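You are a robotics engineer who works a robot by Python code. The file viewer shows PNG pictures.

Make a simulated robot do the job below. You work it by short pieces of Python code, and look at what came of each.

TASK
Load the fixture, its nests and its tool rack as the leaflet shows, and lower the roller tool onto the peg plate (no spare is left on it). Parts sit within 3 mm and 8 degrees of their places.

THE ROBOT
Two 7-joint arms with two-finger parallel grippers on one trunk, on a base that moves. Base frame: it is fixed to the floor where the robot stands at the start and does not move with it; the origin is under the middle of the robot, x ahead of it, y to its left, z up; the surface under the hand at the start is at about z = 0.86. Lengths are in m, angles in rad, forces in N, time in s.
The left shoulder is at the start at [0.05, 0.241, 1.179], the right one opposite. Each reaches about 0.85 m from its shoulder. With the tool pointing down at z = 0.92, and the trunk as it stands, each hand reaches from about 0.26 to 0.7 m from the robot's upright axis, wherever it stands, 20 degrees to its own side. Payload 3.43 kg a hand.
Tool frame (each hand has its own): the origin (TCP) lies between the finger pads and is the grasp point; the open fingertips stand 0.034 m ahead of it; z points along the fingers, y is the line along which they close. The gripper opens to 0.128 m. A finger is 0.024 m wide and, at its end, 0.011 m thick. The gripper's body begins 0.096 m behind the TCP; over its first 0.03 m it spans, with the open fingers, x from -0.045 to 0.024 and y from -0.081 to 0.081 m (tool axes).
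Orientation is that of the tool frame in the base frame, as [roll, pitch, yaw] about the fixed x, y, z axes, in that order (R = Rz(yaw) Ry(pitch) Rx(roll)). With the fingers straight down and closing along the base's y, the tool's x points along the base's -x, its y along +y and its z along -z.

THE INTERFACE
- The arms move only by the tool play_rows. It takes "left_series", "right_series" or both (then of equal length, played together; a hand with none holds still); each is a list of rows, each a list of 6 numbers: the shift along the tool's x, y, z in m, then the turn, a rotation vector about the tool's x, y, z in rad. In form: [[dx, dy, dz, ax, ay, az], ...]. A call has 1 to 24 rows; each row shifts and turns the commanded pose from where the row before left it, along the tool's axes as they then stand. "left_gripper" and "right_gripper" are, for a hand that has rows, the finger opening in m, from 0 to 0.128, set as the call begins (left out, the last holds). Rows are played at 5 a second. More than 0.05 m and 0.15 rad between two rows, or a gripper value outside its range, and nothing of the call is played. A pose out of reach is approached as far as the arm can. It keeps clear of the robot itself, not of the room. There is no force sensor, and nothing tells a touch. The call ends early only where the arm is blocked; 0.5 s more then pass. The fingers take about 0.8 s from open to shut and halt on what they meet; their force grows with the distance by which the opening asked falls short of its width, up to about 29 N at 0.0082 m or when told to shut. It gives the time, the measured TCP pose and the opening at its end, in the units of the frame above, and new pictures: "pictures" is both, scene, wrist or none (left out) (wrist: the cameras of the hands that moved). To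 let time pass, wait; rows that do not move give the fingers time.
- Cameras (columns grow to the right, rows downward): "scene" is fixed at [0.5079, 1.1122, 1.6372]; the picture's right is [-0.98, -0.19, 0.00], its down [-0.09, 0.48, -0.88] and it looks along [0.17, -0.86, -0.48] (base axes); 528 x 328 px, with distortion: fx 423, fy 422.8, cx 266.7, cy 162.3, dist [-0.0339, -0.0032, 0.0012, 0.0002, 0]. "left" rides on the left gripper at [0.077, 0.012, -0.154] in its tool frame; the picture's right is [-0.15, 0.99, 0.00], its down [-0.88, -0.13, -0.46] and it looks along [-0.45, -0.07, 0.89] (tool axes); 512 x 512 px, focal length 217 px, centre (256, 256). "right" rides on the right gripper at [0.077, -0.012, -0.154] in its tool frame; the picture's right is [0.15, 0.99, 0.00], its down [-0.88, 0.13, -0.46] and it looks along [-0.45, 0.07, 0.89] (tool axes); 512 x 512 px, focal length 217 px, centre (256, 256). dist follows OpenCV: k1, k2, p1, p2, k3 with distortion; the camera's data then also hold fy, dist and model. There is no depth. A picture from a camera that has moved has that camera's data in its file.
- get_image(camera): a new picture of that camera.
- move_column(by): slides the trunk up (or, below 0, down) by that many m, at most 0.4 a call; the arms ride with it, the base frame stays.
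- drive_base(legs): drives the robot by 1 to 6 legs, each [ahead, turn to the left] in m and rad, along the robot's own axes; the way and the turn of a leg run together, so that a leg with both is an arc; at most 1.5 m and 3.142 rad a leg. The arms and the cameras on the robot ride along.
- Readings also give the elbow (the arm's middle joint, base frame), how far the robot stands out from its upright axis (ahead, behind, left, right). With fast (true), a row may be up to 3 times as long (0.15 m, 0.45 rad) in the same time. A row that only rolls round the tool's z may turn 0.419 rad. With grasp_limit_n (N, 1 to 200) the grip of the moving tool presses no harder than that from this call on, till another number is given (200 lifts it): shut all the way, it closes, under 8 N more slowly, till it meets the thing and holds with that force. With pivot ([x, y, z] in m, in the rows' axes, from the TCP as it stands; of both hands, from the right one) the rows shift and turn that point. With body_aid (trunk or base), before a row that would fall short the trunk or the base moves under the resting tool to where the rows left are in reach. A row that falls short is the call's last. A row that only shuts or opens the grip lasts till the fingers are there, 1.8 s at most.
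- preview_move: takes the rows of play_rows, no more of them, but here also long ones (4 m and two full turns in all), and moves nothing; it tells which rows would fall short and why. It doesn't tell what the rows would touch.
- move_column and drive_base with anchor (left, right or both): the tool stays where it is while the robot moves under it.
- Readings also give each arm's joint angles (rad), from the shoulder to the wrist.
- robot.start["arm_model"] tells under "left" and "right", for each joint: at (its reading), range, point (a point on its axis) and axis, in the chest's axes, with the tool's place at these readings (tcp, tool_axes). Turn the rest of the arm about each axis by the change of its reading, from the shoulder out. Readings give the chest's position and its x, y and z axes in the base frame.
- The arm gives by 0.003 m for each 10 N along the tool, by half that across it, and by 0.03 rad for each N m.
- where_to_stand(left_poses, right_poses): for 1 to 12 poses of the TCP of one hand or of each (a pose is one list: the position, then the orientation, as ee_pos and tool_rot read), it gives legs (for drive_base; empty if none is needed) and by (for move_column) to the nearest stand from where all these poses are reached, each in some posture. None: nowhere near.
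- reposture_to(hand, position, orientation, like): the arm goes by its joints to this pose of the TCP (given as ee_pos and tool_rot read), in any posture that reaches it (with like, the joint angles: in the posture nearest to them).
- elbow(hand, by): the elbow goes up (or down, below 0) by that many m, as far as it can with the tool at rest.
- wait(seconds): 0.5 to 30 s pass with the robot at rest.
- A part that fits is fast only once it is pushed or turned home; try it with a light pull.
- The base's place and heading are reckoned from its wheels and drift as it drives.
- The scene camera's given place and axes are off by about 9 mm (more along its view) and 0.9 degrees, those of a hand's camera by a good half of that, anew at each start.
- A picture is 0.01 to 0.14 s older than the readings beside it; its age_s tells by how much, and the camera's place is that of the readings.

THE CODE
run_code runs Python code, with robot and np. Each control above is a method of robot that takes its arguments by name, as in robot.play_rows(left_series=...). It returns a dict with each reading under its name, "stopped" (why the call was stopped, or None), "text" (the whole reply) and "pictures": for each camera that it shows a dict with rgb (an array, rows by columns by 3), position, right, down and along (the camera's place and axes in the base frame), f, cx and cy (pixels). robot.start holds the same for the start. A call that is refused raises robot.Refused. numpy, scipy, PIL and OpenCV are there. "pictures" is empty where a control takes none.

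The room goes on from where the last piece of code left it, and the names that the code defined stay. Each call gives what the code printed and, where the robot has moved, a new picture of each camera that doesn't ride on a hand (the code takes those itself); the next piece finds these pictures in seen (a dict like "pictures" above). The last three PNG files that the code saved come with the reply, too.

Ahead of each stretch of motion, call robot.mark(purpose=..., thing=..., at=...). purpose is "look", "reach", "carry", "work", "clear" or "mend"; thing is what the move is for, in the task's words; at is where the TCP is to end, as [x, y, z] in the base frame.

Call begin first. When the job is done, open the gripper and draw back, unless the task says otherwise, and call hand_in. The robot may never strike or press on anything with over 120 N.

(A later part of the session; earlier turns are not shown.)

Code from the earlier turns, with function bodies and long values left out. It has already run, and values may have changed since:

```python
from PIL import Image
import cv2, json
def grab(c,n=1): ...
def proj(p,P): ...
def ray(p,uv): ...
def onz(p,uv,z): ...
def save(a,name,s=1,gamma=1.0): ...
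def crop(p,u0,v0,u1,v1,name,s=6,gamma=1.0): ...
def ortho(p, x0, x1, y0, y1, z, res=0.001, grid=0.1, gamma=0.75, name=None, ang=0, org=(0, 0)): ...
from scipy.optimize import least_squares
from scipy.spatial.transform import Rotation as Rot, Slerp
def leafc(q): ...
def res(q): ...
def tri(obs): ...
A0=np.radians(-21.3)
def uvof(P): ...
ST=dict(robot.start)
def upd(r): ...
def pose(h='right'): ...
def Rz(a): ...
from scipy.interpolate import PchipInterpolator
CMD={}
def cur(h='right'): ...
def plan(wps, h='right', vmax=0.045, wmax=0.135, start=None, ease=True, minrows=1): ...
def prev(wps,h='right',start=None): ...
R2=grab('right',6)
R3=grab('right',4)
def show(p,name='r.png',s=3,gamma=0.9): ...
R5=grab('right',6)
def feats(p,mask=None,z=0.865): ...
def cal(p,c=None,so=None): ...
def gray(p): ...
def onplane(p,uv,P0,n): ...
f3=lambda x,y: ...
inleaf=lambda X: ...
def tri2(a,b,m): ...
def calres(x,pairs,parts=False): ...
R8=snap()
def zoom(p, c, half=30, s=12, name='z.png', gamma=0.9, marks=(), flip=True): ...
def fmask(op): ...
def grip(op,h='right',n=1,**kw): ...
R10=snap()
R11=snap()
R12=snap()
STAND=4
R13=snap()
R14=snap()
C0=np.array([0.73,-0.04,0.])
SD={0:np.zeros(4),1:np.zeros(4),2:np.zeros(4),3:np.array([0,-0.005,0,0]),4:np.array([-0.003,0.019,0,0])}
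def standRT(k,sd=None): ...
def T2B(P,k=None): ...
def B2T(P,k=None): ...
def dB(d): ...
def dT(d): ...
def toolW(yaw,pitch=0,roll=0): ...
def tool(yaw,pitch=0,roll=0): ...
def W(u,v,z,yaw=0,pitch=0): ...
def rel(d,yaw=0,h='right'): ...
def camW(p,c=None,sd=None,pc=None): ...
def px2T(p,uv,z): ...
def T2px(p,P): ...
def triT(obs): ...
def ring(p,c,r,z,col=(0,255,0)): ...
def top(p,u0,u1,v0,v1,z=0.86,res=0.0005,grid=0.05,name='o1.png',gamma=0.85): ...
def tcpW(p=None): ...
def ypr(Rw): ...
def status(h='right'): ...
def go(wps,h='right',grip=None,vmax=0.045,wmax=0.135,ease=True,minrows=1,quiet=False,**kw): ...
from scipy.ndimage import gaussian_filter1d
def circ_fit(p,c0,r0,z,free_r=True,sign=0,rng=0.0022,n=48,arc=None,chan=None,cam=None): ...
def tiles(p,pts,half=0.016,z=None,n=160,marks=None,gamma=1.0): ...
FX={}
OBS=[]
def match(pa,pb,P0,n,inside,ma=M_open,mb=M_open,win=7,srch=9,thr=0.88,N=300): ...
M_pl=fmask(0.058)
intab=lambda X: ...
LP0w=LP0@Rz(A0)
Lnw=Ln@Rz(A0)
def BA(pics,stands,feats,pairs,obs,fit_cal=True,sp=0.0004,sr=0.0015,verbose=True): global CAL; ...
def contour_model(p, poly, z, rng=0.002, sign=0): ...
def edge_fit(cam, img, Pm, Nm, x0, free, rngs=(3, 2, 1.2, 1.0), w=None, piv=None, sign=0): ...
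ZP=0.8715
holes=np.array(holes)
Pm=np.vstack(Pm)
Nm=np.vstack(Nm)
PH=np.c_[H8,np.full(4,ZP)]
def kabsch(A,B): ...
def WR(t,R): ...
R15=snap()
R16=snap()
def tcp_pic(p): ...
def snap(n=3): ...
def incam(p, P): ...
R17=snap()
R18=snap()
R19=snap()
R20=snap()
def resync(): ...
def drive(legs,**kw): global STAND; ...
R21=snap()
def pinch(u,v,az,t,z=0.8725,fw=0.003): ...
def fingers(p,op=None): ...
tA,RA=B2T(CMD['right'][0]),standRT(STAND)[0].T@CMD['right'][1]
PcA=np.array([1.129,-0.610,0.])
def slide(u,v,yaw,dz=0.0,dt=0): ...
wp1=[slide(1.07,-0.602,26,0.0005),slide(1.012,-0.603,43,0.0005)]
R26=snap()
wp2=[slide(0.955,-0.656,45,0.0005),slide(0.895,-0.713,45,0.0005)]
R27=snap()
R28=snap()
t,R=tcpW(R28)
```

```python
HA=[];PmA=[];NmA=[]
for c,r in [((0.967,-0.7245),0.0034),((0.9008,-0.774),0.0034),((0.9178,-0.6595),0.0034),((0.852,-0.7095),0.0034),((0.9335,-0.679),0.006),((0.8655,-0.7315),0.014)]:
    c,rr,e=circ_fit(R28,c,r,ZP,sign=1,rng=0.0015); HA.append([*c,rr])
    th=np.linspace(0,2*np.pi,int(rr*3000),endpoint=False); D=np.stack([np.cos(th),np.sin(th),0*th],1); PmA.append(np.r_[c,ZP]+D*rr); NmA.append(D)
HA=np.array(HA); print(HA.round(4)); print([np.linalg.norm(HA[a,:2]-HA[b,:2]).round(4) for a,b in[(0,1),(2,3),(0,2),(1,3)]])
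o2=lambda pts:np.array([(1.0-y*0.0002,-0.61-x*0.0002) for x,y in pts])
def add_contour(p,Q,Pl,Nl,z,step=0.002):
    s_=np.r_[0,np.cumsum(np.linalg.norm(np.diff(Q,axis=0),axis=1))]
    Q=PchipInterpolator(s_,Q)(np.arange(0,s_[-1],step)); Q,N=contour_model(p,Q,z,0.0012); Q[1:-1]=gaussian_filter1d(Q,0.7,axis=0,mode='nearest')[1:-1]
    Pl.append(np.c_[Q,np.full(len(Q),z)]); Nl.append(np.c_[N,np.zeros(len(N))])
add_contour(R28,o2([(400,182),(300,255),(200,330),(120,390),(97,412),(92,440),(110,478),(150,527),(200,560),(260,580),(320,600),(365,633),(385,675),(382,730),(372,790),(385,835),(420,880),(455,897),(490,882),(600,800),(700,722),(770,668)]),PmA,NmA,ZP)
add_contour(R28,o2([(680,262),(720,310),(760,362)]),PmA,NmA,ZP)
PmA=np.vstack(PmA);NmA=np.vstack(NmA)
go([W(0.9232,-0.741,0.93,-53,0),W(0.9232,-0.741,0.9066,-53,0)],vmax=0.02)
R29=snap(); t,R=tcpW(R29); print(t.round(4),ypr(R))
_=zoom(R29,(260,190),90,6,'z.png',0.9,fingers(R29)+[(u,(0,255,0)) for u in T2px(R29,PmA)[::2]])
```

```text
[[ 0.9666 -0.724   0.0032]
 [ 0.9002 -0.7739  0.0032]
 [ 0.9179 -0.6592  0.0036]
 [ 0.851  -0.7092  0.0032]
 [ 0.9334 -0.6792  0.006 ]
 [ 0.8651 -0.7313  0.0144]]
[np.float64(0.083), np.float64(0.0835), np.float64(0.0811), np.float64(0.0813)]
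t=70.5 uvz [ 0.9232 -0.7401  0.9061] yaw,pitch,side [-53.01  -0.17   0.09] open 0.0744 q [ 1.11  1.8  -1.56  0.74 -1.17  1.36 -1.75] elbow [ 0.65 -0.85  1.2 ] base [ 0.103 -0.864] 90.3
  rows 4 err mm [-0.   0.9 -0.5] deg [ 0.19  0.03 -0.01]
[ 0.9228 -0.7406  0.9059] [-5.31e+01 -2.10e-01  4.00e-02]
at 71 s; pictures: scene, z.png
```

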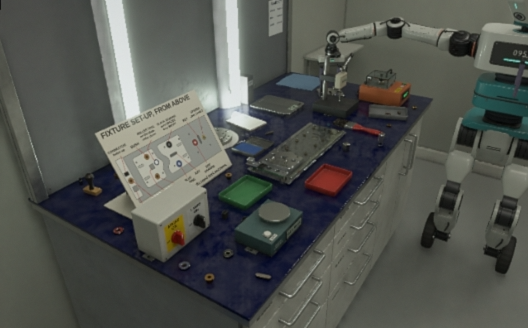

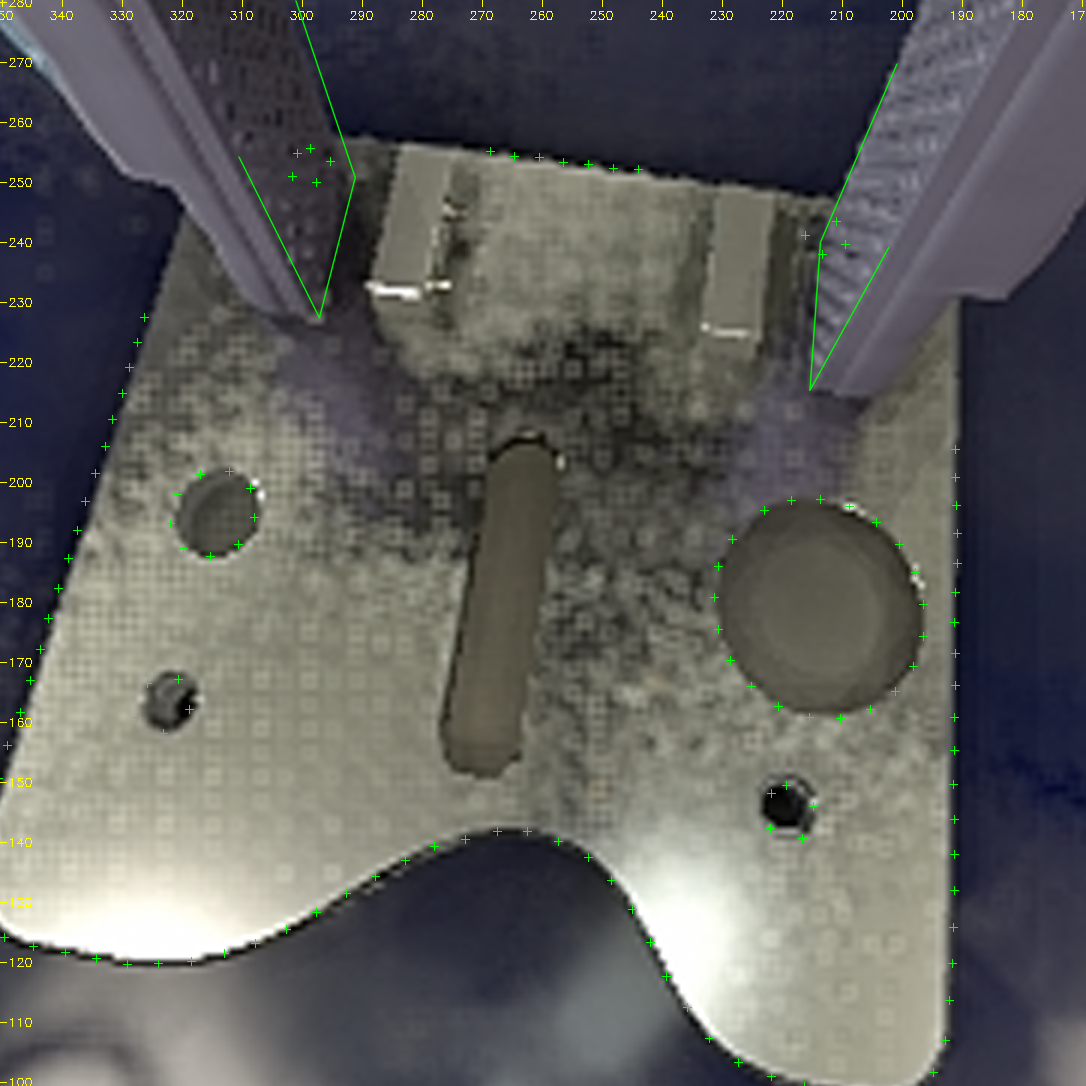

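```python
grip(0.0)
robot.mark(purpose='carry',thing='bearing plate',at=T2B([0.735,-0.11,0.926]).tolist())
go([rel([-0.004,-0.01,0.05])],vmax=0.02)
R30=snap(); cam29=camW(R29); t29,Rt29=tcpW(R29)
x,tfA,e,fr=edge_fit(cam29,R30['rgb'],PmA[19:],NmA[19:],np.zeros(6),[0,1,2,3,4,5],rngs=(4,3,2,1.2,1),piv=t29-[0,0,0.034]); print((x[:3]@Rt29*1000).round(2),np.degrees(x[3:]@Rt29).round(2),e,fr)
_=zoom(R30,(270,180),90,6,'z.png',0.9,[(u,(0,255,0)) for u in proj(cam29,tfA(PmA))[::2]])
if np.degrees(np.linalg.norm(x[3:]))<8 and ST['right_opening']>0.05:
    go([W(0.90,-0.80,1.09,-58),W(0.76,-0.83,1.18,-75),W(0.61,-0.73,1.16,-91)],vmax=0.035)
    R31=snap()
```

```text
opening 0.0572 t 72.0
t=74.2 uvz [ 0.9188 -0.7501  0.9572] yaw,pitch,side [-53.07   0.17   0.15] open 0.0572 q [ 1.14  1.88 -1.39  0.81 -1.31  1.49 -1.71] elbow [ 0.65 -0.88  1.21] base [ 0.103 -0.864] 90.3
  rows 5 err mm [-0.4  0.9  0.6] deg [-0.05 -0.22 -0.07]
[-0.67 -0.1   1.19] [-0.18 -0.44  0.25] 0.19311328256292074 0.865546218487395
t=78.0 uvz [ 0.6086 -0.7313  1.1607] yaw,pitch,side [-91.06  -0.11  -0.21] open 0.0572 q [ 1.05  2.49 -0.68  2.03 -0.94  1.83 -0.16] elbow [ 0.54 -1.01  1.3 ] base [ 0.103 -0.864] 90.3
  rows 16 err mm [-1.4 -1.3  0.7] deg [ 0.12  0.2  -0.06]
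at 78 s; pictures: scene, z.png
```

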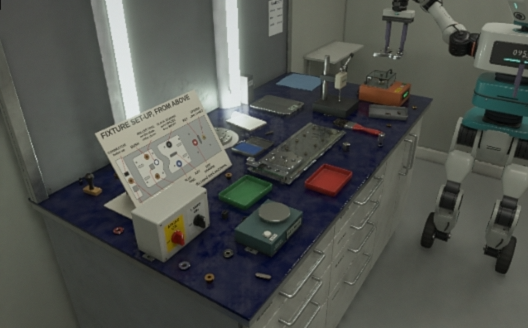

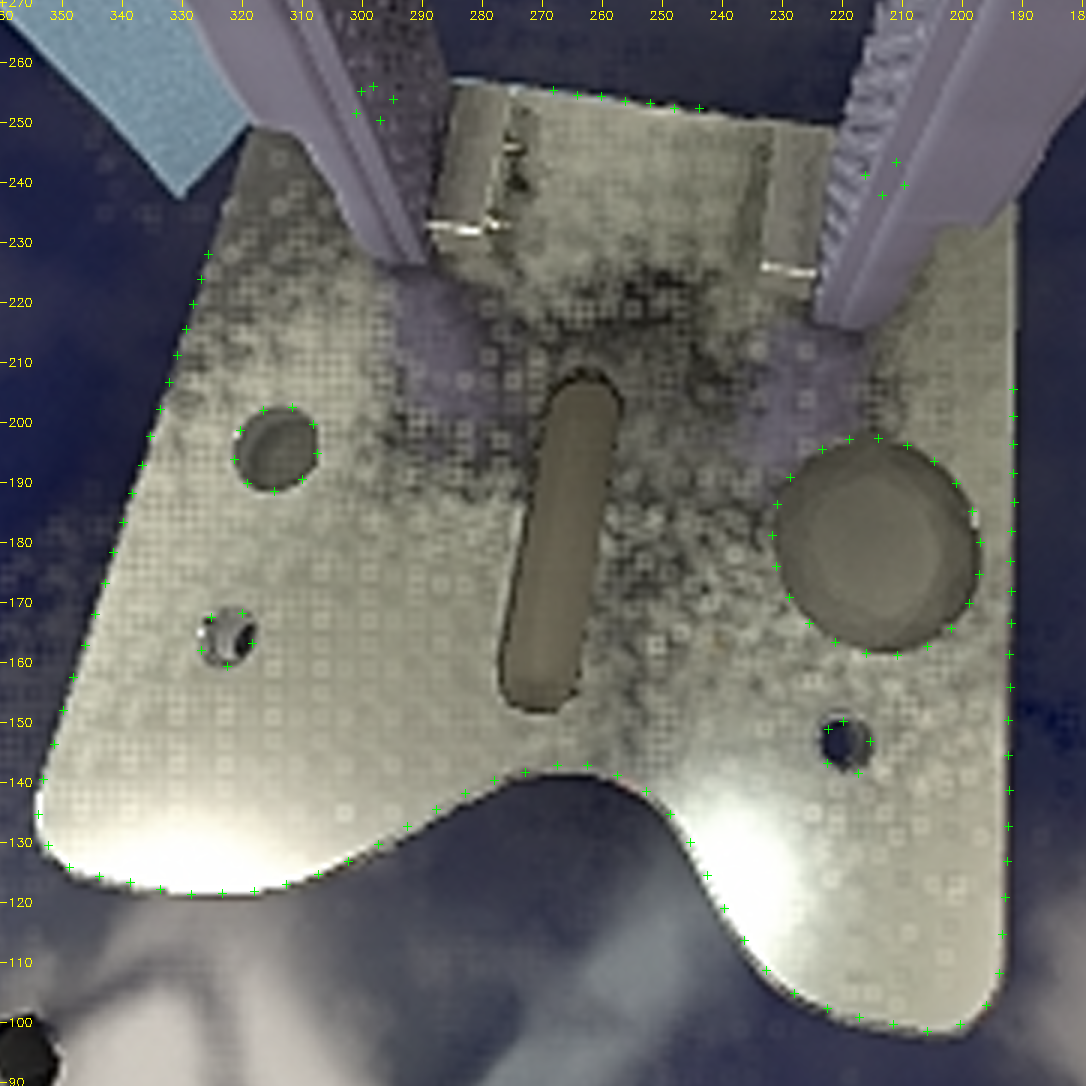

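```python
AM=robot.start['arm_model']['right']; QA=np.array(AM['at']); PT=np.array(AM['point']); AX=np.array(AM['axis']); AX/=np.linalg.norm(AX,axis=1,keepdims=True); RG=np.array(AM['range'])
def fk(q):
    R=np.eye(3); t=np.zeros(3); pts=[]
    for i in range(7):
        pts.append(R@PT[i]+t)
        Ri=Rot.from_rotvec(AX[i]*(q[i]-QA[i])).as_matrix(); t=t+R@(PT[i]-Ri@PT[i]); R=R@Ri
    return R@np.array(AM['tcp'])+t,R@np.array(AM['tool_axes']).T,np.array(pts)
def ik(t,R,q0,margin=0.05,wq=0.002):
    f=lambda q:(lambda o:np.r_[o[0]-t,0.2*Rot.from_matrix(o[1]@R.T).as_rotvec(),wq*(q-q0)])(fk(q))
    lo,hi=RG[:,0]+margin,RG[:,1]-margin
    s=least_squares(f,np.clip(q0,lo+1e-3,hi-1e-3),bounds=(lo,hi),max_nfev=60); return s.x,np.linalg.norm(s.fun[:6])
def inchest(tW,RW,base,hd=90,cz=1.177):
    Q=Rz(np.radians(hd)); return Q.T@(np.asarray(tW)-[base[0],base[1],cz]),Q.T@RW
q0=np.array(ST['right_joint angles']); print(fk(q0)[0].round(3),inchest(*tcpW(R31),(0.103,-0.864),90.3)[0].round(3))
print('rows: u ; cols: v - base v ; entry J2 (or -- )')
vs=np.arange(0.65,-0.56,-0.1); print('     ',' '.join(f'{v:5.2f}' for v in vs))
for u in (0.92,0.85,0.78,0.73,0.68,0.6,0.5):
    row=[]
    for v in vs:
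        az=np.degrees(np.arctan2(v-0.05,u-0.344))
        q,e=ik(*inchest([u,v,0.93],toolW(az-120),(0.103,0)),np.array([0.8,2.1,-1.2,1.5,-1.2,1.3,0]),wq=0.0005)
        row.append(f'{q[1]:5.2f}' if e<0.002 else '  -- ')
    print(f'{u:5.2f}',' '.join(row))
```

```text
[ 0.13  -0.507 -0.015] [ 0.131 -0.507 -0.017]
rows: u ; cols: v - base v ; entry J2 (or -- )
       0.65  0.55  0.45  0.35  0.25  0.15  0.05 -0.05 -0.15 -0.25 -0.35 -0.45 -0.55
 0.92   --    --    --    --   1.37  1.77  1.96  2.08  2.04   --    --    --    -- 
 0.85   --    --    --   1.36  1.76  2.02  2.21  2.36  2.45  2.43   --    --    -- 
 0.78   --    --   1.14  1.54  1.91  2.17  2.38  2.52  2.52  2.52  2.52   --    -- 
 0.73   --    --   1.24  1.61  1.98  2.25  2.49  2.52  2.52  2.52   --    --    -- 
 0.68   --   0.82  1.28  1.65  2.02  2.32   --   2.52  2.52  2.52   --    --    -- 
 0.60   --   0.92  1.28  1.63  2.03  2.38   --   2.52  2.52   --    --    --    -- 
 0.50   --   0.89  1.19  1.49  1.89   --    --    --   2.12   --    --    --    --
at 78 s; pictures: none, as the robot has not moved
```

```python
drive([[0.535,0]])
R32=snap(); show(R32,'r0.png',2)
_=top(R32,0.42,0.95,-0.5,0.25,0.875,0.0006,0.05,'o1.png')
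```

```text
t=81.2 uvz [ 0.6073 -0.1823  1.1606] yaw,pitch,side [-91.06  -0.17  -0.21] open 0.0572 q [ 1.05  2.49 -0.68  2.03 -0.94  1.83 -0.16] elbow [ 0.54 -0.46  1.31] base [ 0.098 -0.317] 89.9
at 81 s; pictures: scene, r0.png, o1.png
```

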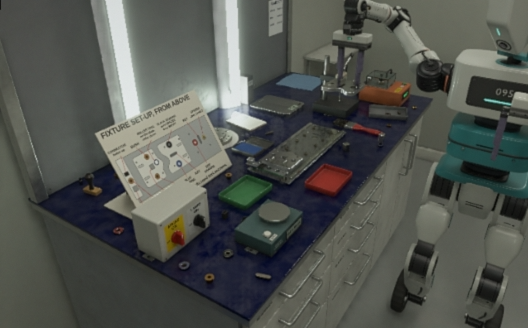

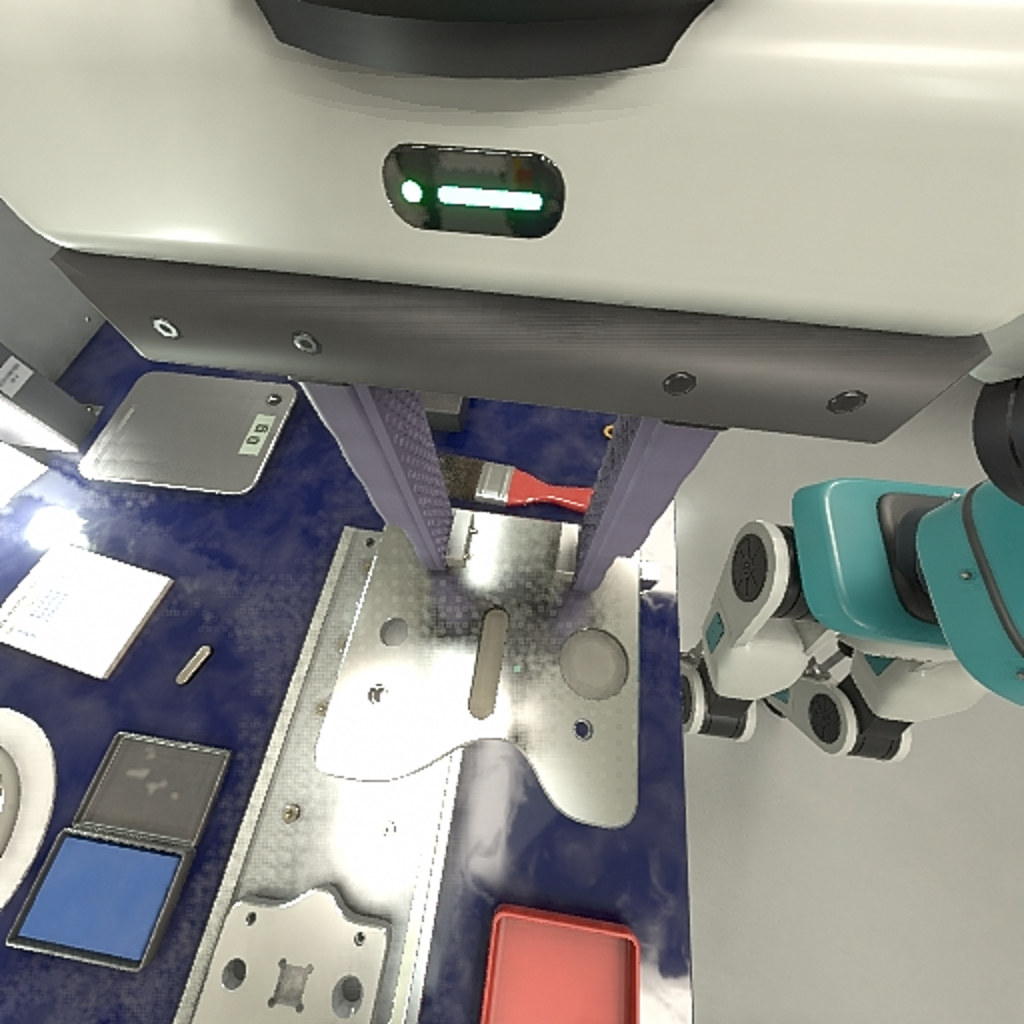

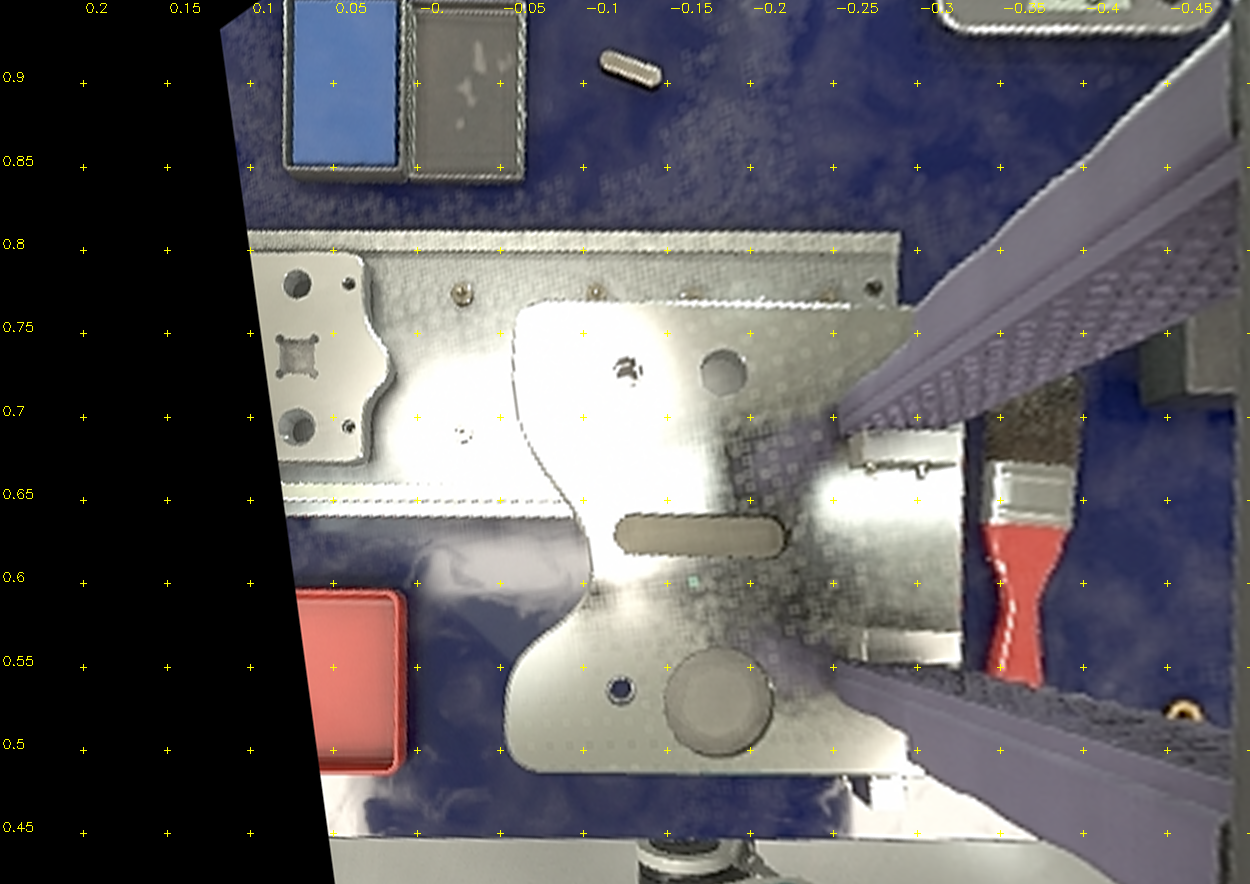

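```python
def fmask(op,extra=None):
    m=np.full((512,512),255,np.uint8)
    cv2.fillPoly(m,[np.int32([[0,512],[0,283],[72,283],[440,323],[512,345],[512,512]])],0)
    p=cal(R8); t,R=R8['tcp']
    for sg in(-1,1):
        pts=np.array([[x,sg*(op/2+y),z] for x in(-0.016,0.016) for y,z in[(-0.003,0.038),(0.015,0.038),(-0.003,-0.08),(0.03,-0.08),(0.022,0.0)]])
        cv2.fillConvexPoly(m,cv2.convexHull(proj(p,t+pts@R.T).astype(np.int32)),0)
    if extra is not None: cv2.fillPoly(m,[np.int32(extra)],0)
    return m
PLA=[[186,262],[186,92],[235,92],[265,132],[310,113],[360,115],[325,265]]
def pmask(p): return p['mask'] if 'mask' in p else fmask(p.get('open',0.128))
for p in (R10,R11,R12,R13,R14,R15,R16,R17,R18,R19): p['mask']=M_pl
for p in (R30,R31,R32): p['mask']=fmask(0.058,PLA)
def gortho(p,box,z,res):
    us=np.arange(box[1],box[0],-res); vs=np.arange(box[3],box[2],-res); U,V=np.meshgrid(us,vs,indexing='ij'); P=np.stack([U,V,np.full_like(U,z)],-1)
    c=camW(p); uv=proj(c,P).astype(np.float32); uv[((P-c['position'])@c['along'])<0.02]=-9
    g=np.log(cv2.GaussianBlur(gray(p),(0,0),0.8)+20); a=cv2.remap(g,uv[...,0],uv[...,1],cv2.INTER_LINEAR)
    m=cv2.erode(cv2.remap(pmask(p),uv[...,0],uv[...,1],cv2.INTER_NEAREST),np.ones((7,7),np.uint8))>0
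    m&=(U>0.425)&(U<1.27)&(V>-0.95)&(V<0.70)
    e=np.hypot(cv2.Sobel(a,-1,1,0),cv2.Sobel(a,-1,0,1)); e=np.minimum(e,1.0); e=cv2.GaussianBlur(e,(0,0),1.0); e=(e-cv2.GaussianBlur(e,(0,0),6))*m
    return e.astype(np.float32)
def move_stand(k,c,d,dth):
    # things seen at X (current estimate) are truly at Rz(dth)(X-c)+c+d : update the stand
    R,t=standRT(k); Q=Rz(dth); c=np.r_[c[:2],0]; d=np.r_[d[:2],0]
    Rn=R@Q.T; tn=R@(c-Q.T@(c+d))+t
    th=SD[k][2]-dth; dd=Rz(-A0)@(tn+Rn@C0)-C0; SD[k]=np.array([dd[0],dd[1],th,0])
def coarse(p,refs,z=0.872,half=0.25,S=0.05,apply=True):
    c=camW(p); ctr=onz(c,np.array([256.,150.]),z); res=0.0015; box=(ctr[0]-half,ctr[0]+half,ctr[1]-half*1.3,ctr[1]+half*1.3)
    A=gortho(p,box,z,res); Bs=sum(gortho(r,box,z,res) for r in refs); n=int(S/res); Bp=cv2.copyMakeBorder(Bs,n,n,n,n,cv2.BORDER_CONSTANT,value=0); best=None
    for th in np.arange(-3,3.01,0.25):
        M=cv2.getRotationMatrix2D((A.shape[1]/2,A.shape[0]/2),th,1); s=cv2.matchTemplate(Bp,cv2.warpAffine(A,M,A.shape[::-1]),cv2.TM_CCORR)
        j,i=np.unravel_index(s.argmax(),s.shape)
        if best is None or s[j,i]>best[0]: best=(s[j,i],th,j,i,s)
    sc,th,j,i,s=best; sub=lambda a,b,c_:0.5*(a-c_)/(a-2*b+c_)
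    jj=j+(sub(s[j-1,i],s[j,i],s[j+1,i]) if 0<j<2*n else 0); ii=i+(sub(s[j,i-1],s[j,i],s[j,i+1]) if 0<i<2*n else 0)
    d=np.array([-(jj-n)*res,-(ii-n)*res]); print('coarse shift mm',(d*1000).round(1),'deg',th,'score',round(float(sc/np.sqrt((A**2).sum()*(Bs**2).sum())),2))
    if apply: move_stand(p['stand'],ctr,d,np.radians(th))
coarse(R32,[R21,R5,R20]); coarse(R32,[R21,R5,R20],apply=False)
# plate B features from the seated plate
tBs,RBs=kabsch(PH,np.array([[0.698,0.1025,0.891],[0.7812,0.1012,0.891],[0.6973,0.0212,0.891],[0.7802,0.0200,0.891]]))
for k,P,r in [('Bn0',PH[0],0.0034),('Bf0',PH[1],0.0034),('Bn1',PH[2],0.0034),('Bf1',PH[3],0.0034),('Bbn',np.r_[holes[2,:2],ZP],0.0108),('Bbf',np.r_[holes[3,:2],ZP],0.008)]:
    FX[k]=[RBs@P+tBs,r,1]
for k in FX:
    if k[0] in 'fn' and len(k)==2: FX[k][0][2]=0.8795
FX['big'][0][2]=0.873
def observe(p,ns,rng=0.002,show_=True,add=True,off=(0,0)):
    mk=[];out={}
    for k in ns:
        P,r,sg=FX[k]; c,rr,e=circ_fit(p,P[:2]+off,r,P[2],rng=rng); mk.append((c,rr)); out[k]=c
        if add: OBS.append((p,k,T2px(p,[*c,P[2]]),0.5 if (k[0] in 'fn' and len(k)==2) else 1.0))
    print(p['id'],{k:((out[k]-FX[k][0][:2])*1000).round(1).tolist() for k in ns})
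    im=tiles(p,[FX[k][0] for k in ns],n=120,half=0.016,marks=mk)
    return np.pad(im,((0,0),(0,max(0,1440-im.shape[1])),(0,0))),out
OBS=[(p,k,uv,w*(0.4 if (k[0] in 'fn' and len(k)==2) else 1)) for p,k,uv,w in OBS]
ims=[observe(R20,['Bn0','Bf0','Bn1','Bbn','n2','f2','n3','r1','r2'])[0],observe(R21,['Bbn','Bbf','n2','f2','n3','f3','n4','f4','big','sh','r1','r2'])[0],observe(R32,['Bn1','Bf1','Bbn','Bbf','f2'])[0]]
Image.fromarray(np.vstack(ims)).save('z.png')
```

```text
coarse shift mm [  4.7 -12.1] deg -0.5 score 0.32
coarse shift mm [ 0.1 -0.1] deg 0.0 score 0.34
20 {'Bn0': [-0.2, -0.0], 'Bf0': [-0.1, 0.6], 'Bn1': [0.1, 0.6], 'Bbn': [0.0, 0.1], 'n2': [0.8, 0.4], 'f2': [0.0, -0.0], 'n3': [0.2, -0.4], 'r1': [0.1, 0.1], 'r2': [0.0, -0.1]}
21 {'Bbn': [1.0, 0.7], 'Bbf': [0.7, 0.2], 'n2': [0.5, 0.9], 'f2': [0.2, 0.9], 'n3': [-0.8, 1.7], 'f3': [0.7, 0.0], 'n4': [-0.3, 1.1], 'f4': [0.2, 0.9], 'big': [0.6, 3.2], 'sh': [1.2, 1.1], 'r1': [1.0, -0.5], 'r2': [1.1, -0.5]}
32 {'Bn1': [0.1, 1.7], 'Bf1': [-0.6, 1.2], 'Bbn': [-0.3, 1.2], 'Bbf': [-0.8, 1.2], 'f2': [-1.0, 0.6]}
at 81 s; pictures: z.png
```

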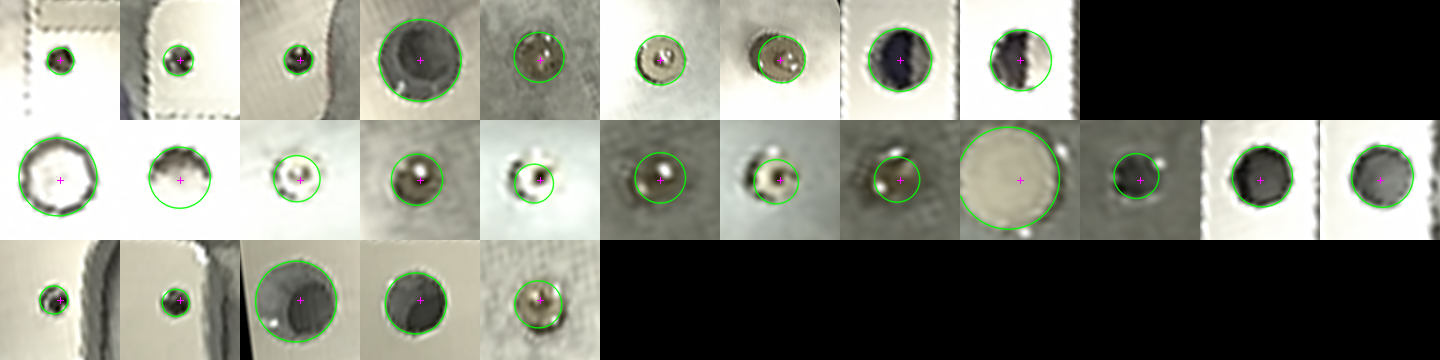

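```python
def incam(p,P,ref):
    a,b=ref,camW(p); A=np.stack([a['right'],a['down'],a['along']],1); B=np.stack([b['right'],b['down'],b['along']],1)
    return (P-a['position'])@A@B.T+b['position']
x,tfA,e,fr=edge_fit(cam29,R32['rgb'],PmA[19:],NmA[19:],np.zeros(6),[0,1,2,3,4,5],rngs=(3,2,1.2,1),piv=t29-[0,0,0.034]); print((x[:3]@Rt29*1000).round(2),np.degrees(x[3:]@Rt29).round(2),e,fr)
x,tfA,e,fr=edge_fit(cam29,R30['rgb'],PmA[19:],NmA[19:],np.zeros(6),[0,1,2,3,4,5],rngs=(3,2,1.2,1),piv=t29-[0,0,0.034])
PAb=np.c_[HA[:4,:2],np.full(4,ZP-0.0115)]
HtA=(tfA(PAb)-t29)@Rt29
pinsA=np.array([FX[k][0] for k in('f3','n3','f2','n2')])
tA2,RA2=kabsch(HtA,pinsA); print(tA2.round(4),ypr(RA2),((HtA@RA2.T+tA2-pinsA)*1000).round(1))
go([WR(tA2+[-0.02,-0.005,0.09],RA2),WR(tA2+[0,0,0.04],RA2),WR(tA2+[0,0,0.014],RA2)],vmax=0.035)
R33=snap(); R33['mask']=R32['mask']
im,o=observe(R33,['Bn1','Bf1']); 
print(((incam(R33,tfA(PAb),cam29)-pinsA)*1000).round(1))
tfS=lambda P:P@RBs.T+tBs
_=zoom(R33,(265,130),125,5,'z.png',1.0,[(u,(0,255,0)) for u in T2px(R33,tfS(Pm))[::2]]+[(u,(255,0,255)) for u in proj(cam29,tfA(PmA))[::2]])
```

```text
[-0.46  0.35  0.84] [ 0.87 -0.6   0.2 ] 0.2524480129479373 0.9159663865546218
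[ 0.7335 -0.1081  0.9266] [-90.6   -0.63  -0.12] [[ 0.7 -0.5  0. ]
 [-0.5 -0.4  0. ]
 [ 0.4  0.2  0. ]
 [-0.6  0.6  0. ]]
t=83.9 uvz [ 0.7332 -0.1067  0.94  ] yaw,pitch,side [-90.75  -0.63  -0.15] open 0.0572 q [ 0.95  2.08 -1.26  1.76 -1.32  1.27 -0.3 ] elbow [ 0.63 -0.38  1.26] base [ 0.101 -0.324] 89.4
  rows 10 err mm [-0.3  1.4 -0.6] deg [ 0.    0.03 -0.15]
33 {'Bn1': [1.5, 2.2], 'Bf1': [1.3, 1.7]}
[[ 1.   0.4 13.5]
 [-0.1  0.7 13.6]
 [ 1.   1.1 13.8]
 [-0.1  1.7 13.8]]
at 84 s; pictures: scene, z.png
```

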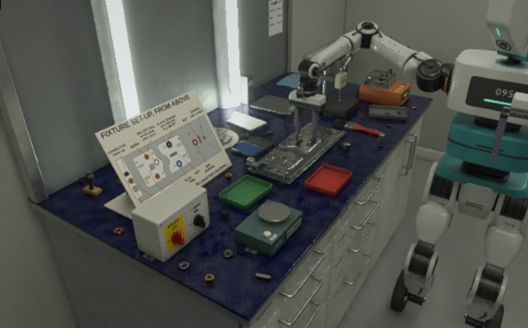

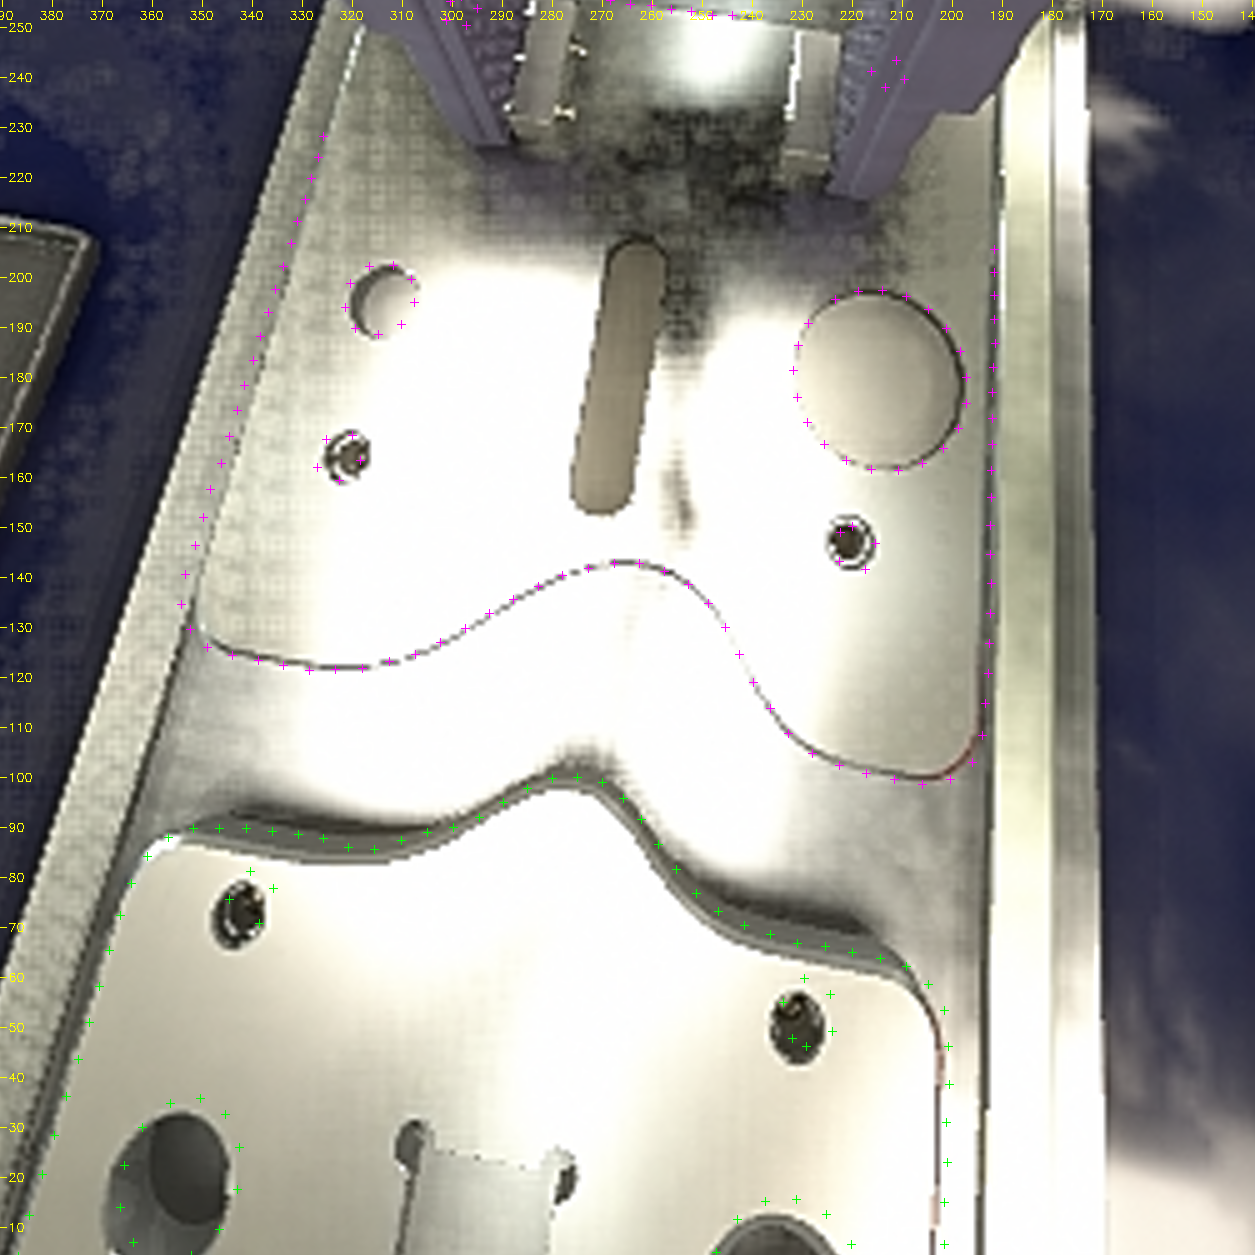

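```python
c33=camW(R33); PB=tfS(Pm); NB=Nm@RBs.T; uv=proj(c33,PB); ok=(uv[:,1]>4)
x,tf,e,fr=edge_fit(c33,R33['rgb'],PB[ok],NB[ok],[0.0014,0.002,0,0,0,0],[0,1,5],rngs=(2,1.5,1,1),piv=np.array([0.739,0.021,0.891])); print('B',(x[:3]*1000).round(2),np.degrees(x[3:]).round(2),e,fr)
x2,tf,e,fr=edge_fit(c33,R33['rgb'],PB[ok],NB[ok],[0.0014,0.002,0,0,0,0],[0,1,2,5],rngs=(2,1.5,1,1),piv=np.array([0.739,0.021,0.891])); print('B',(x2[:3]*1000).round(2),np.degrees(x2[3:]).round(2),e,fr)
# held plate from its four visible round holes
def held_from_holes(p,ref,H,zref,init,piv,Rt,idx):
    obs=[]
    for i in idx:
        P=init(np.r_[H[i,:2],zref][None])[0]; c,rr,e=circ_fit(p,P[:2],H[i,2],P[2],cam=ref,rng=0.0013); obs.append(proj(ref,np.r_[c,P[2]]))
    obs=np.array(obs); Pq=np.c_[H[idx,:2],np.full(len(idx),zref)]
    tf=lambda y,P:Rot.from_rotvec(Rt@np.array([0,y[3],y[4]])).apply(P-piv)+piv+Rt@y[:3]
    s=least_squares(lambda y:np.r_[(proj(ref,tf(y,Pq))-obs).ravel()/0.2,(y[2]-0.001)/0.0007],np.zeros(5),x_scale=0.001)
    print('held',(s.x[:3]*1000).round(2),np.degrees(s.x[3:]).round(2),(s.fun[:-1]*0.2).round(2)); return lambda P:tf(s.x,P)
for p in (R30,R32,R33): tfA2=held_from_holes(p,cam29,HA,ZP,tfA,t29-[0,0,0.034],Rt29,[2,3,4,5])
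print(((incam(R33,tfA2(PAb),cam29)-pinsA)*1000).round(1))
```

```text
B [0.86 2.03 0.  ] [ 0.    0.   -0.15] 0.2835214847052613 0.8506493506493507
B [ 1.39  2.45 -1.73] [0.   0.   0.03] 0.20608897029220544 0.922077922077922
held [-0.89  0.05  1.31] [-0.22  0.09] [-0.1  -0.08 -0.01 -0.27  0.03  0.13  0.09  0.26]
held [-0.72  0.2   2.13] [1.63 0.06] [-0.34 -0.1   0.02 -0.46  0.34  0.25 -0.    0.39]
held [-1.02 -0.22  1.38] [-3.7   0.15] [-0.21 -0.31  0.08 -0.5  -0.    0.38  0.13  0.49]
[[ 0.9 -0.5 14. ]
 [-0.3 -0.3 14.3]
 [ 0.7  0.   9.6]
 [-0.4  0.5  9.8]]
at 84 s; pictures: none, as the robot has not moved
```

```python
move_stand(STAND,[0.739,0.021],[-0.0011,-0.0022],0.0)
HtA=(tfA2(PAb)-t29)@Rt29
tA2,RA2=kabsch(HtA,pinsA); print(tA2.round(4),ypr(RA2),'now',tcpW(R33)[0].round(4),ypr(tcpW(R33)[1]))
CMD['right']=R33['tcp']
go([WR(tA2+[0,0,0.0085],RA2)],vmax=0.004,wmax=0.03,ease=False)
R34=snap(); R34['mask']=R32['mask']; t,R=tcpW(R34); print(t.round(4),ypr(R))
im,o=observe(R34,['Bn1','Bf1'],add=False)
tfA3=held_from_holes(R34,cam29,HA,ZP,tfA2,t29-[0,0,0.034],Rt29,[2,3,4,5])
print(((incam(R34,tfA3(PAb),cam29)-pinsA)*1000).round(1))
```

```text
[ 0.7335 -0.1098  0.9268] [-9.07e+01 -3.92e+00  5.00e-02] now [ 0.7328 -0.1095  0.9402] [-90.77  -0.8   -0.15]
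t=84.9 uvz [ 0.7332 -0.1109  0.9353] yaw,pitch,side [-9.064e+01 -3.670e+00 -3.000e-02] open 0.0572 q [ 0.97  2.11 -1.31  1.78 -1.31  1.2  -0.32] elbow [ 0.62 -0.39  1.26] base [ 0.099 -0.327] 89.4
  rows 2 err mm [-0.3 -1.1  0. ] deg [-0.25  0.09  0.06]
[ 0.7343 -0.1121  0.9358] [-9.068e+01 -3.640e+00  4.000e-02]
34 {'Bn1': [0.7, -0.9], 'Bf1': [0.7, -1.3]}
held [-0.84 -0.2   1.45] [-3.52  0.23] [-0.03 -0.27  0.16  0.25  0.1   0.27 -0.24 -0.23]
[[ 1.5 -2.8  9. ]
 [ 0.4 -2.7  9. ]
 [ 1.3 -2.2  8.8]
 [ 0.3 -1.7  8.8]]
at 85 s; pictures: scene
```

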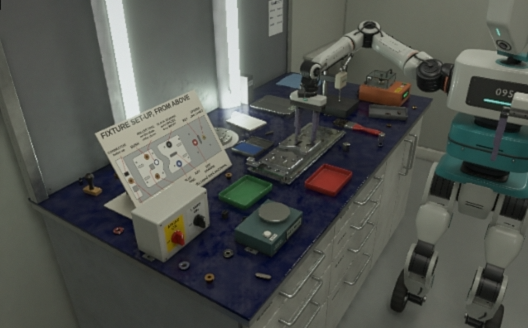

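```python
go([rel([-0.0002,0.0012,-0.0015]),rel([-0.0002,0.0012,-0.0115])],vmax=0.003,ease=False)
R35=snap(); R35['mask']=R32['mask']; t,R=tcpW(R35); print(t.round(4),ypr(R))
im,o=observe(R35,['Bn1','Bf1'],add=False)
tfA3=held_from_holes(R35,cam29,HA,ZP,tfA2,t29-[0,0,0.034],Rt29,[2,3,4,5])
print(((incam(R35,tfA3(PAb),cam29)-pinsA)*1000).round(1))
_=zoom(R35,(265,130),125,5,'z.png',1.0)
```

```text
!! off target [ 0.1  0.3 10.3] 0.00679994510071481 time: 85.8
left_ee_pos: [0.0394, 0.1088, 1.1384]
left_tool_rot: [-3.14, 0.002, -1.921]
left_opening: 0.1279
left_joint angles: [2.173, 0.447, -1.735, 1.602, 2.112, -1.662, 1.138]
left_elbow: [-0.2536, 0.0687, 1.335]
right_ee_pos: [0.6457, -0.3396, 0.9341]
right_tool_rot: [-3.141, -0.063, 1.207]
right_opening: 0.0572
right_joint angles: [0.967, 2.093, -1.312, 1.77, -1.309, 1.192, -0.321]
right_elbo
t=85.8 uvz [ 0.7334 -0.1083  0.9341] yaw,pitch,side [-9.092e+01 -3.610e+00 -3.000e-02] open 0.0572 q [ 0.97  2.09 -1.31  1.77 -1.31  1.19 -0.32] elbow [ 0.62 -0.39  1.26] base [ 0.099 -0.327] 89.4
[ 0.7345 -0.1088  0.9334] [-9.079e+01 -3.460e+00  3.000e-02]
35 {'Bn1': [0.8, -0.0], 'Bf1': [0.9, -0.4]}
held [-0.95 -0.14  1.54] [-3.47  0.11] [-0.05 -0.29  0.27  0.03  0.05  0.26 -0.28  0.03]
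[[1.7 0.3 6.5]
 [0.6 0.4 6.5]
 [1.5 0.9 6.2]
 [0.5 1.4 6.2]]
at 86 s; pictures: scene, z.png
```

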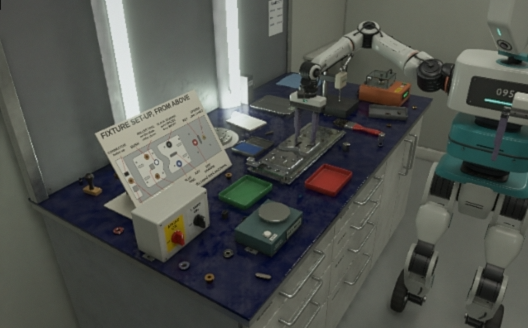

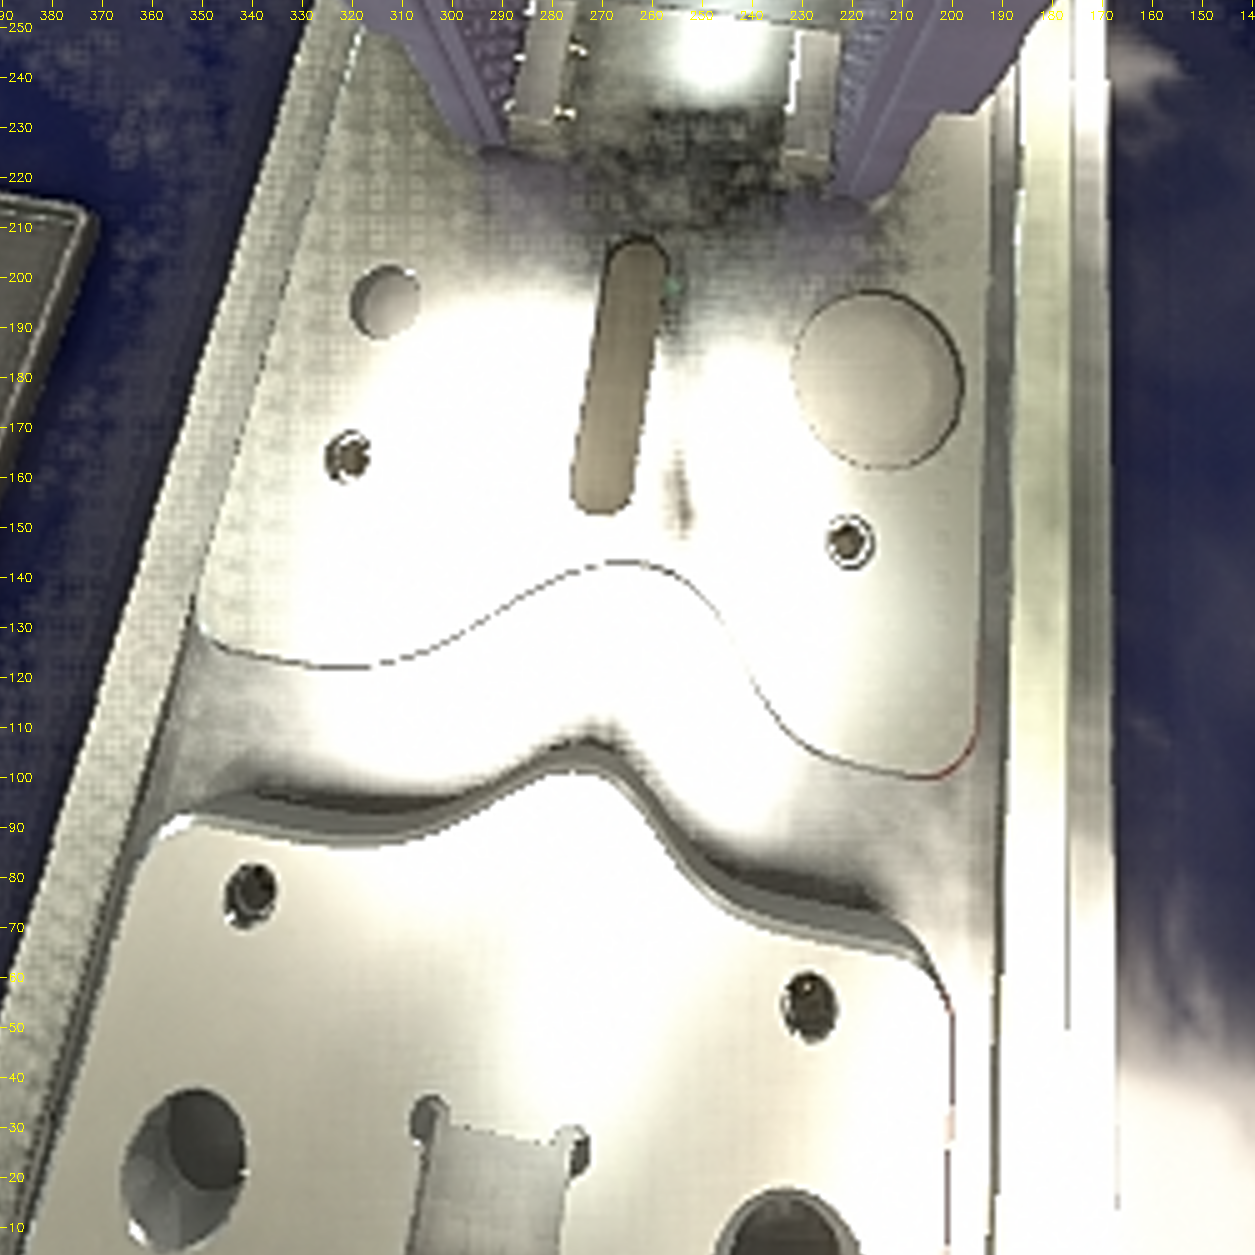

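```python
Hh=incam(R35,tfA3(np.c_[HA[:4,:2],np.full(4,ZP)]),cam29); print(Hh.round(4))
for z in (0.889,0.891):
    a=[circ_fit(R35,FX[k][0][:2]+[0.0008,0],0.0034,z,rng=0.0015)[0] for k in('Bn1','Bf1')]; print(z,np.round(a,4),np.linalg.norm(a[0]-a[1]).round(4),'gap',(a[0]-Hh[3,:2]).round(4),(a[1]-Hh[2,:2]).round(4))
# leaflet ratios, from both sharp pictures
for p,src in [(R2,[[331,846],[1170,988],[1195,1409],[194,1185]]),(R3,[[149,592],[907,695],[865,986],[133,861]])]:
    pts={R2['id']:[(414,935),(552,959),(662,978),(811,1003),(922,1029),(1084,1057),(356,1097),(504,1127),(623,1152),(786,1185),(908,1216),(1087,1253)]}.get(p['id'])
    if pts:
        Q=onplane(camW(p),np.array([f3(*q) for q in pts]),LP0w,Lnw); d=-np.diff(Q[:6,1]),-np.diff(Q[6:,1]); print(np.round(d,4), np.round(np.mean(d,0)/np.mean(d,0)[[0,2,4]].mean()*0.0812,4))
c=[circ_fit(R5,FX[k][0][:2],0.0063,0.8795,rng=0.0015)[0] for k in ['f0','f1','f2','f3','f4','f5','n0','n1','n2','n3','n4','n5']]; c=np.array(c); print(-np.diff(c[:6,1]).round(4),-np.diff(c[6:,1]).round(4),(c[:6,0]-c[6:,0]).round(4))
```

```text
[[ 0.7791 -0.1214  0.8975]
 [ 0.6961 -0.1202  0.8975]
 [ 0.7804 -0.0404  0.8972]
 [ 0.6968 -0.0389  0.8972]]
0.889 [[0.6977 0.0216]
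 [0.7815 0.0207]] 0.0839 gap [0.0008 0.0605] [0.0012 0.061 ]
0.891 [[0.6979 0.0209]
 [0.781  0.02  ]] 0.083 gap [0.0011 0.0598] [0.0006 0.0604]
[[0.0668 0.0514 0.067  0.0484 0.0676]
 [0.0666 0.0516 0.0677 0.0489 0.0683]] [0.0805 0.0621 0.0812 0.0586 0.0819]
[0.0794 0.0613 0.0797 0.0581 0.0805] [0.0809 0.0615 0.0797 0.0581 0.0805] [0.0821 0.0817 0.0819 0.0817 0.0816 0.0815]
at 86 s; pictures: none, as the robot has not moved
```

```python
robot.mark(purpose='mend',thing='bearing plate',at=T2B([0.7343,-0.111,0.927]).tolist())
CMD['right']=WR(tA2+[-0.0002,0.0012,-0.003],RA2)
go([rel([0,0,0.0075]),rel([-0.0002,-0.0021,0.008]),rel([-0.0002,-0.0021,0.001])],vmax=0.004,ease=False)
R36=snap(); R36['mask']=R32['mask']; t,R=tcpW(R36); print(t.round(4),ypr(R))
im,o=observe(R36,['Bn1','Bf1'],add=False)
tfA3=held_from_holes(R36,cam29,HA,ZP,tfA2,t29-[0,0,0.034],Rt29,[2,3,4,5])
Hh=incam(R36,tfA3(np.c_[HA[:4,:2],np.full(4,ZP)]),cam29); print(Hh.round(4),'gap',o['Bn1']-Hh[3,:2],o['Bf1']-Hh[2,:2])
_=zoom(R36,(265,130),125,5,'z.png',1.0)
```

```text
t=87.0 uvz [ 0.7326 -0.1114  0.9279] yaw,pitch,side [-9.081e+01 -3.550e+00  2.000e-02] open 0.0572 q [ 0.97  2.1  -1.33  1.78 -1.31  1.17 -0.32] elbow [ 0.62 -0.39  1.26] base [ 0.099 -0.327] 89.4
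  rows 5 err mm [-0.5 -0.7  3.1] deg [-0.36  0.03 -0.11]
[ 0.7334 -0.112   0.9266] [-9.071e+01 -3.610e+00 -3.000e-02]
36 {'Bn1': [-0.2, -0.8], 'Bf1': [-0.7, -1.5]}
held [-0.92 -0.15  1.52] [-3.53  0.14] [-0.03 -0.28  0.25  0.13  0.07  0.25 -0.3  -0.08]
[[ 0.778  -0.1245  0.8907]
 [ 0.695  -0.1234  0.8908]
 [ 0.7792 -0.0434  0.8905]
 [ 0.6957 -0.0421  0.8906]] gap [0.00122209 0.06211751] [0.00012528 0.06238287]
at 87 s; pictures: scene, z.png
```

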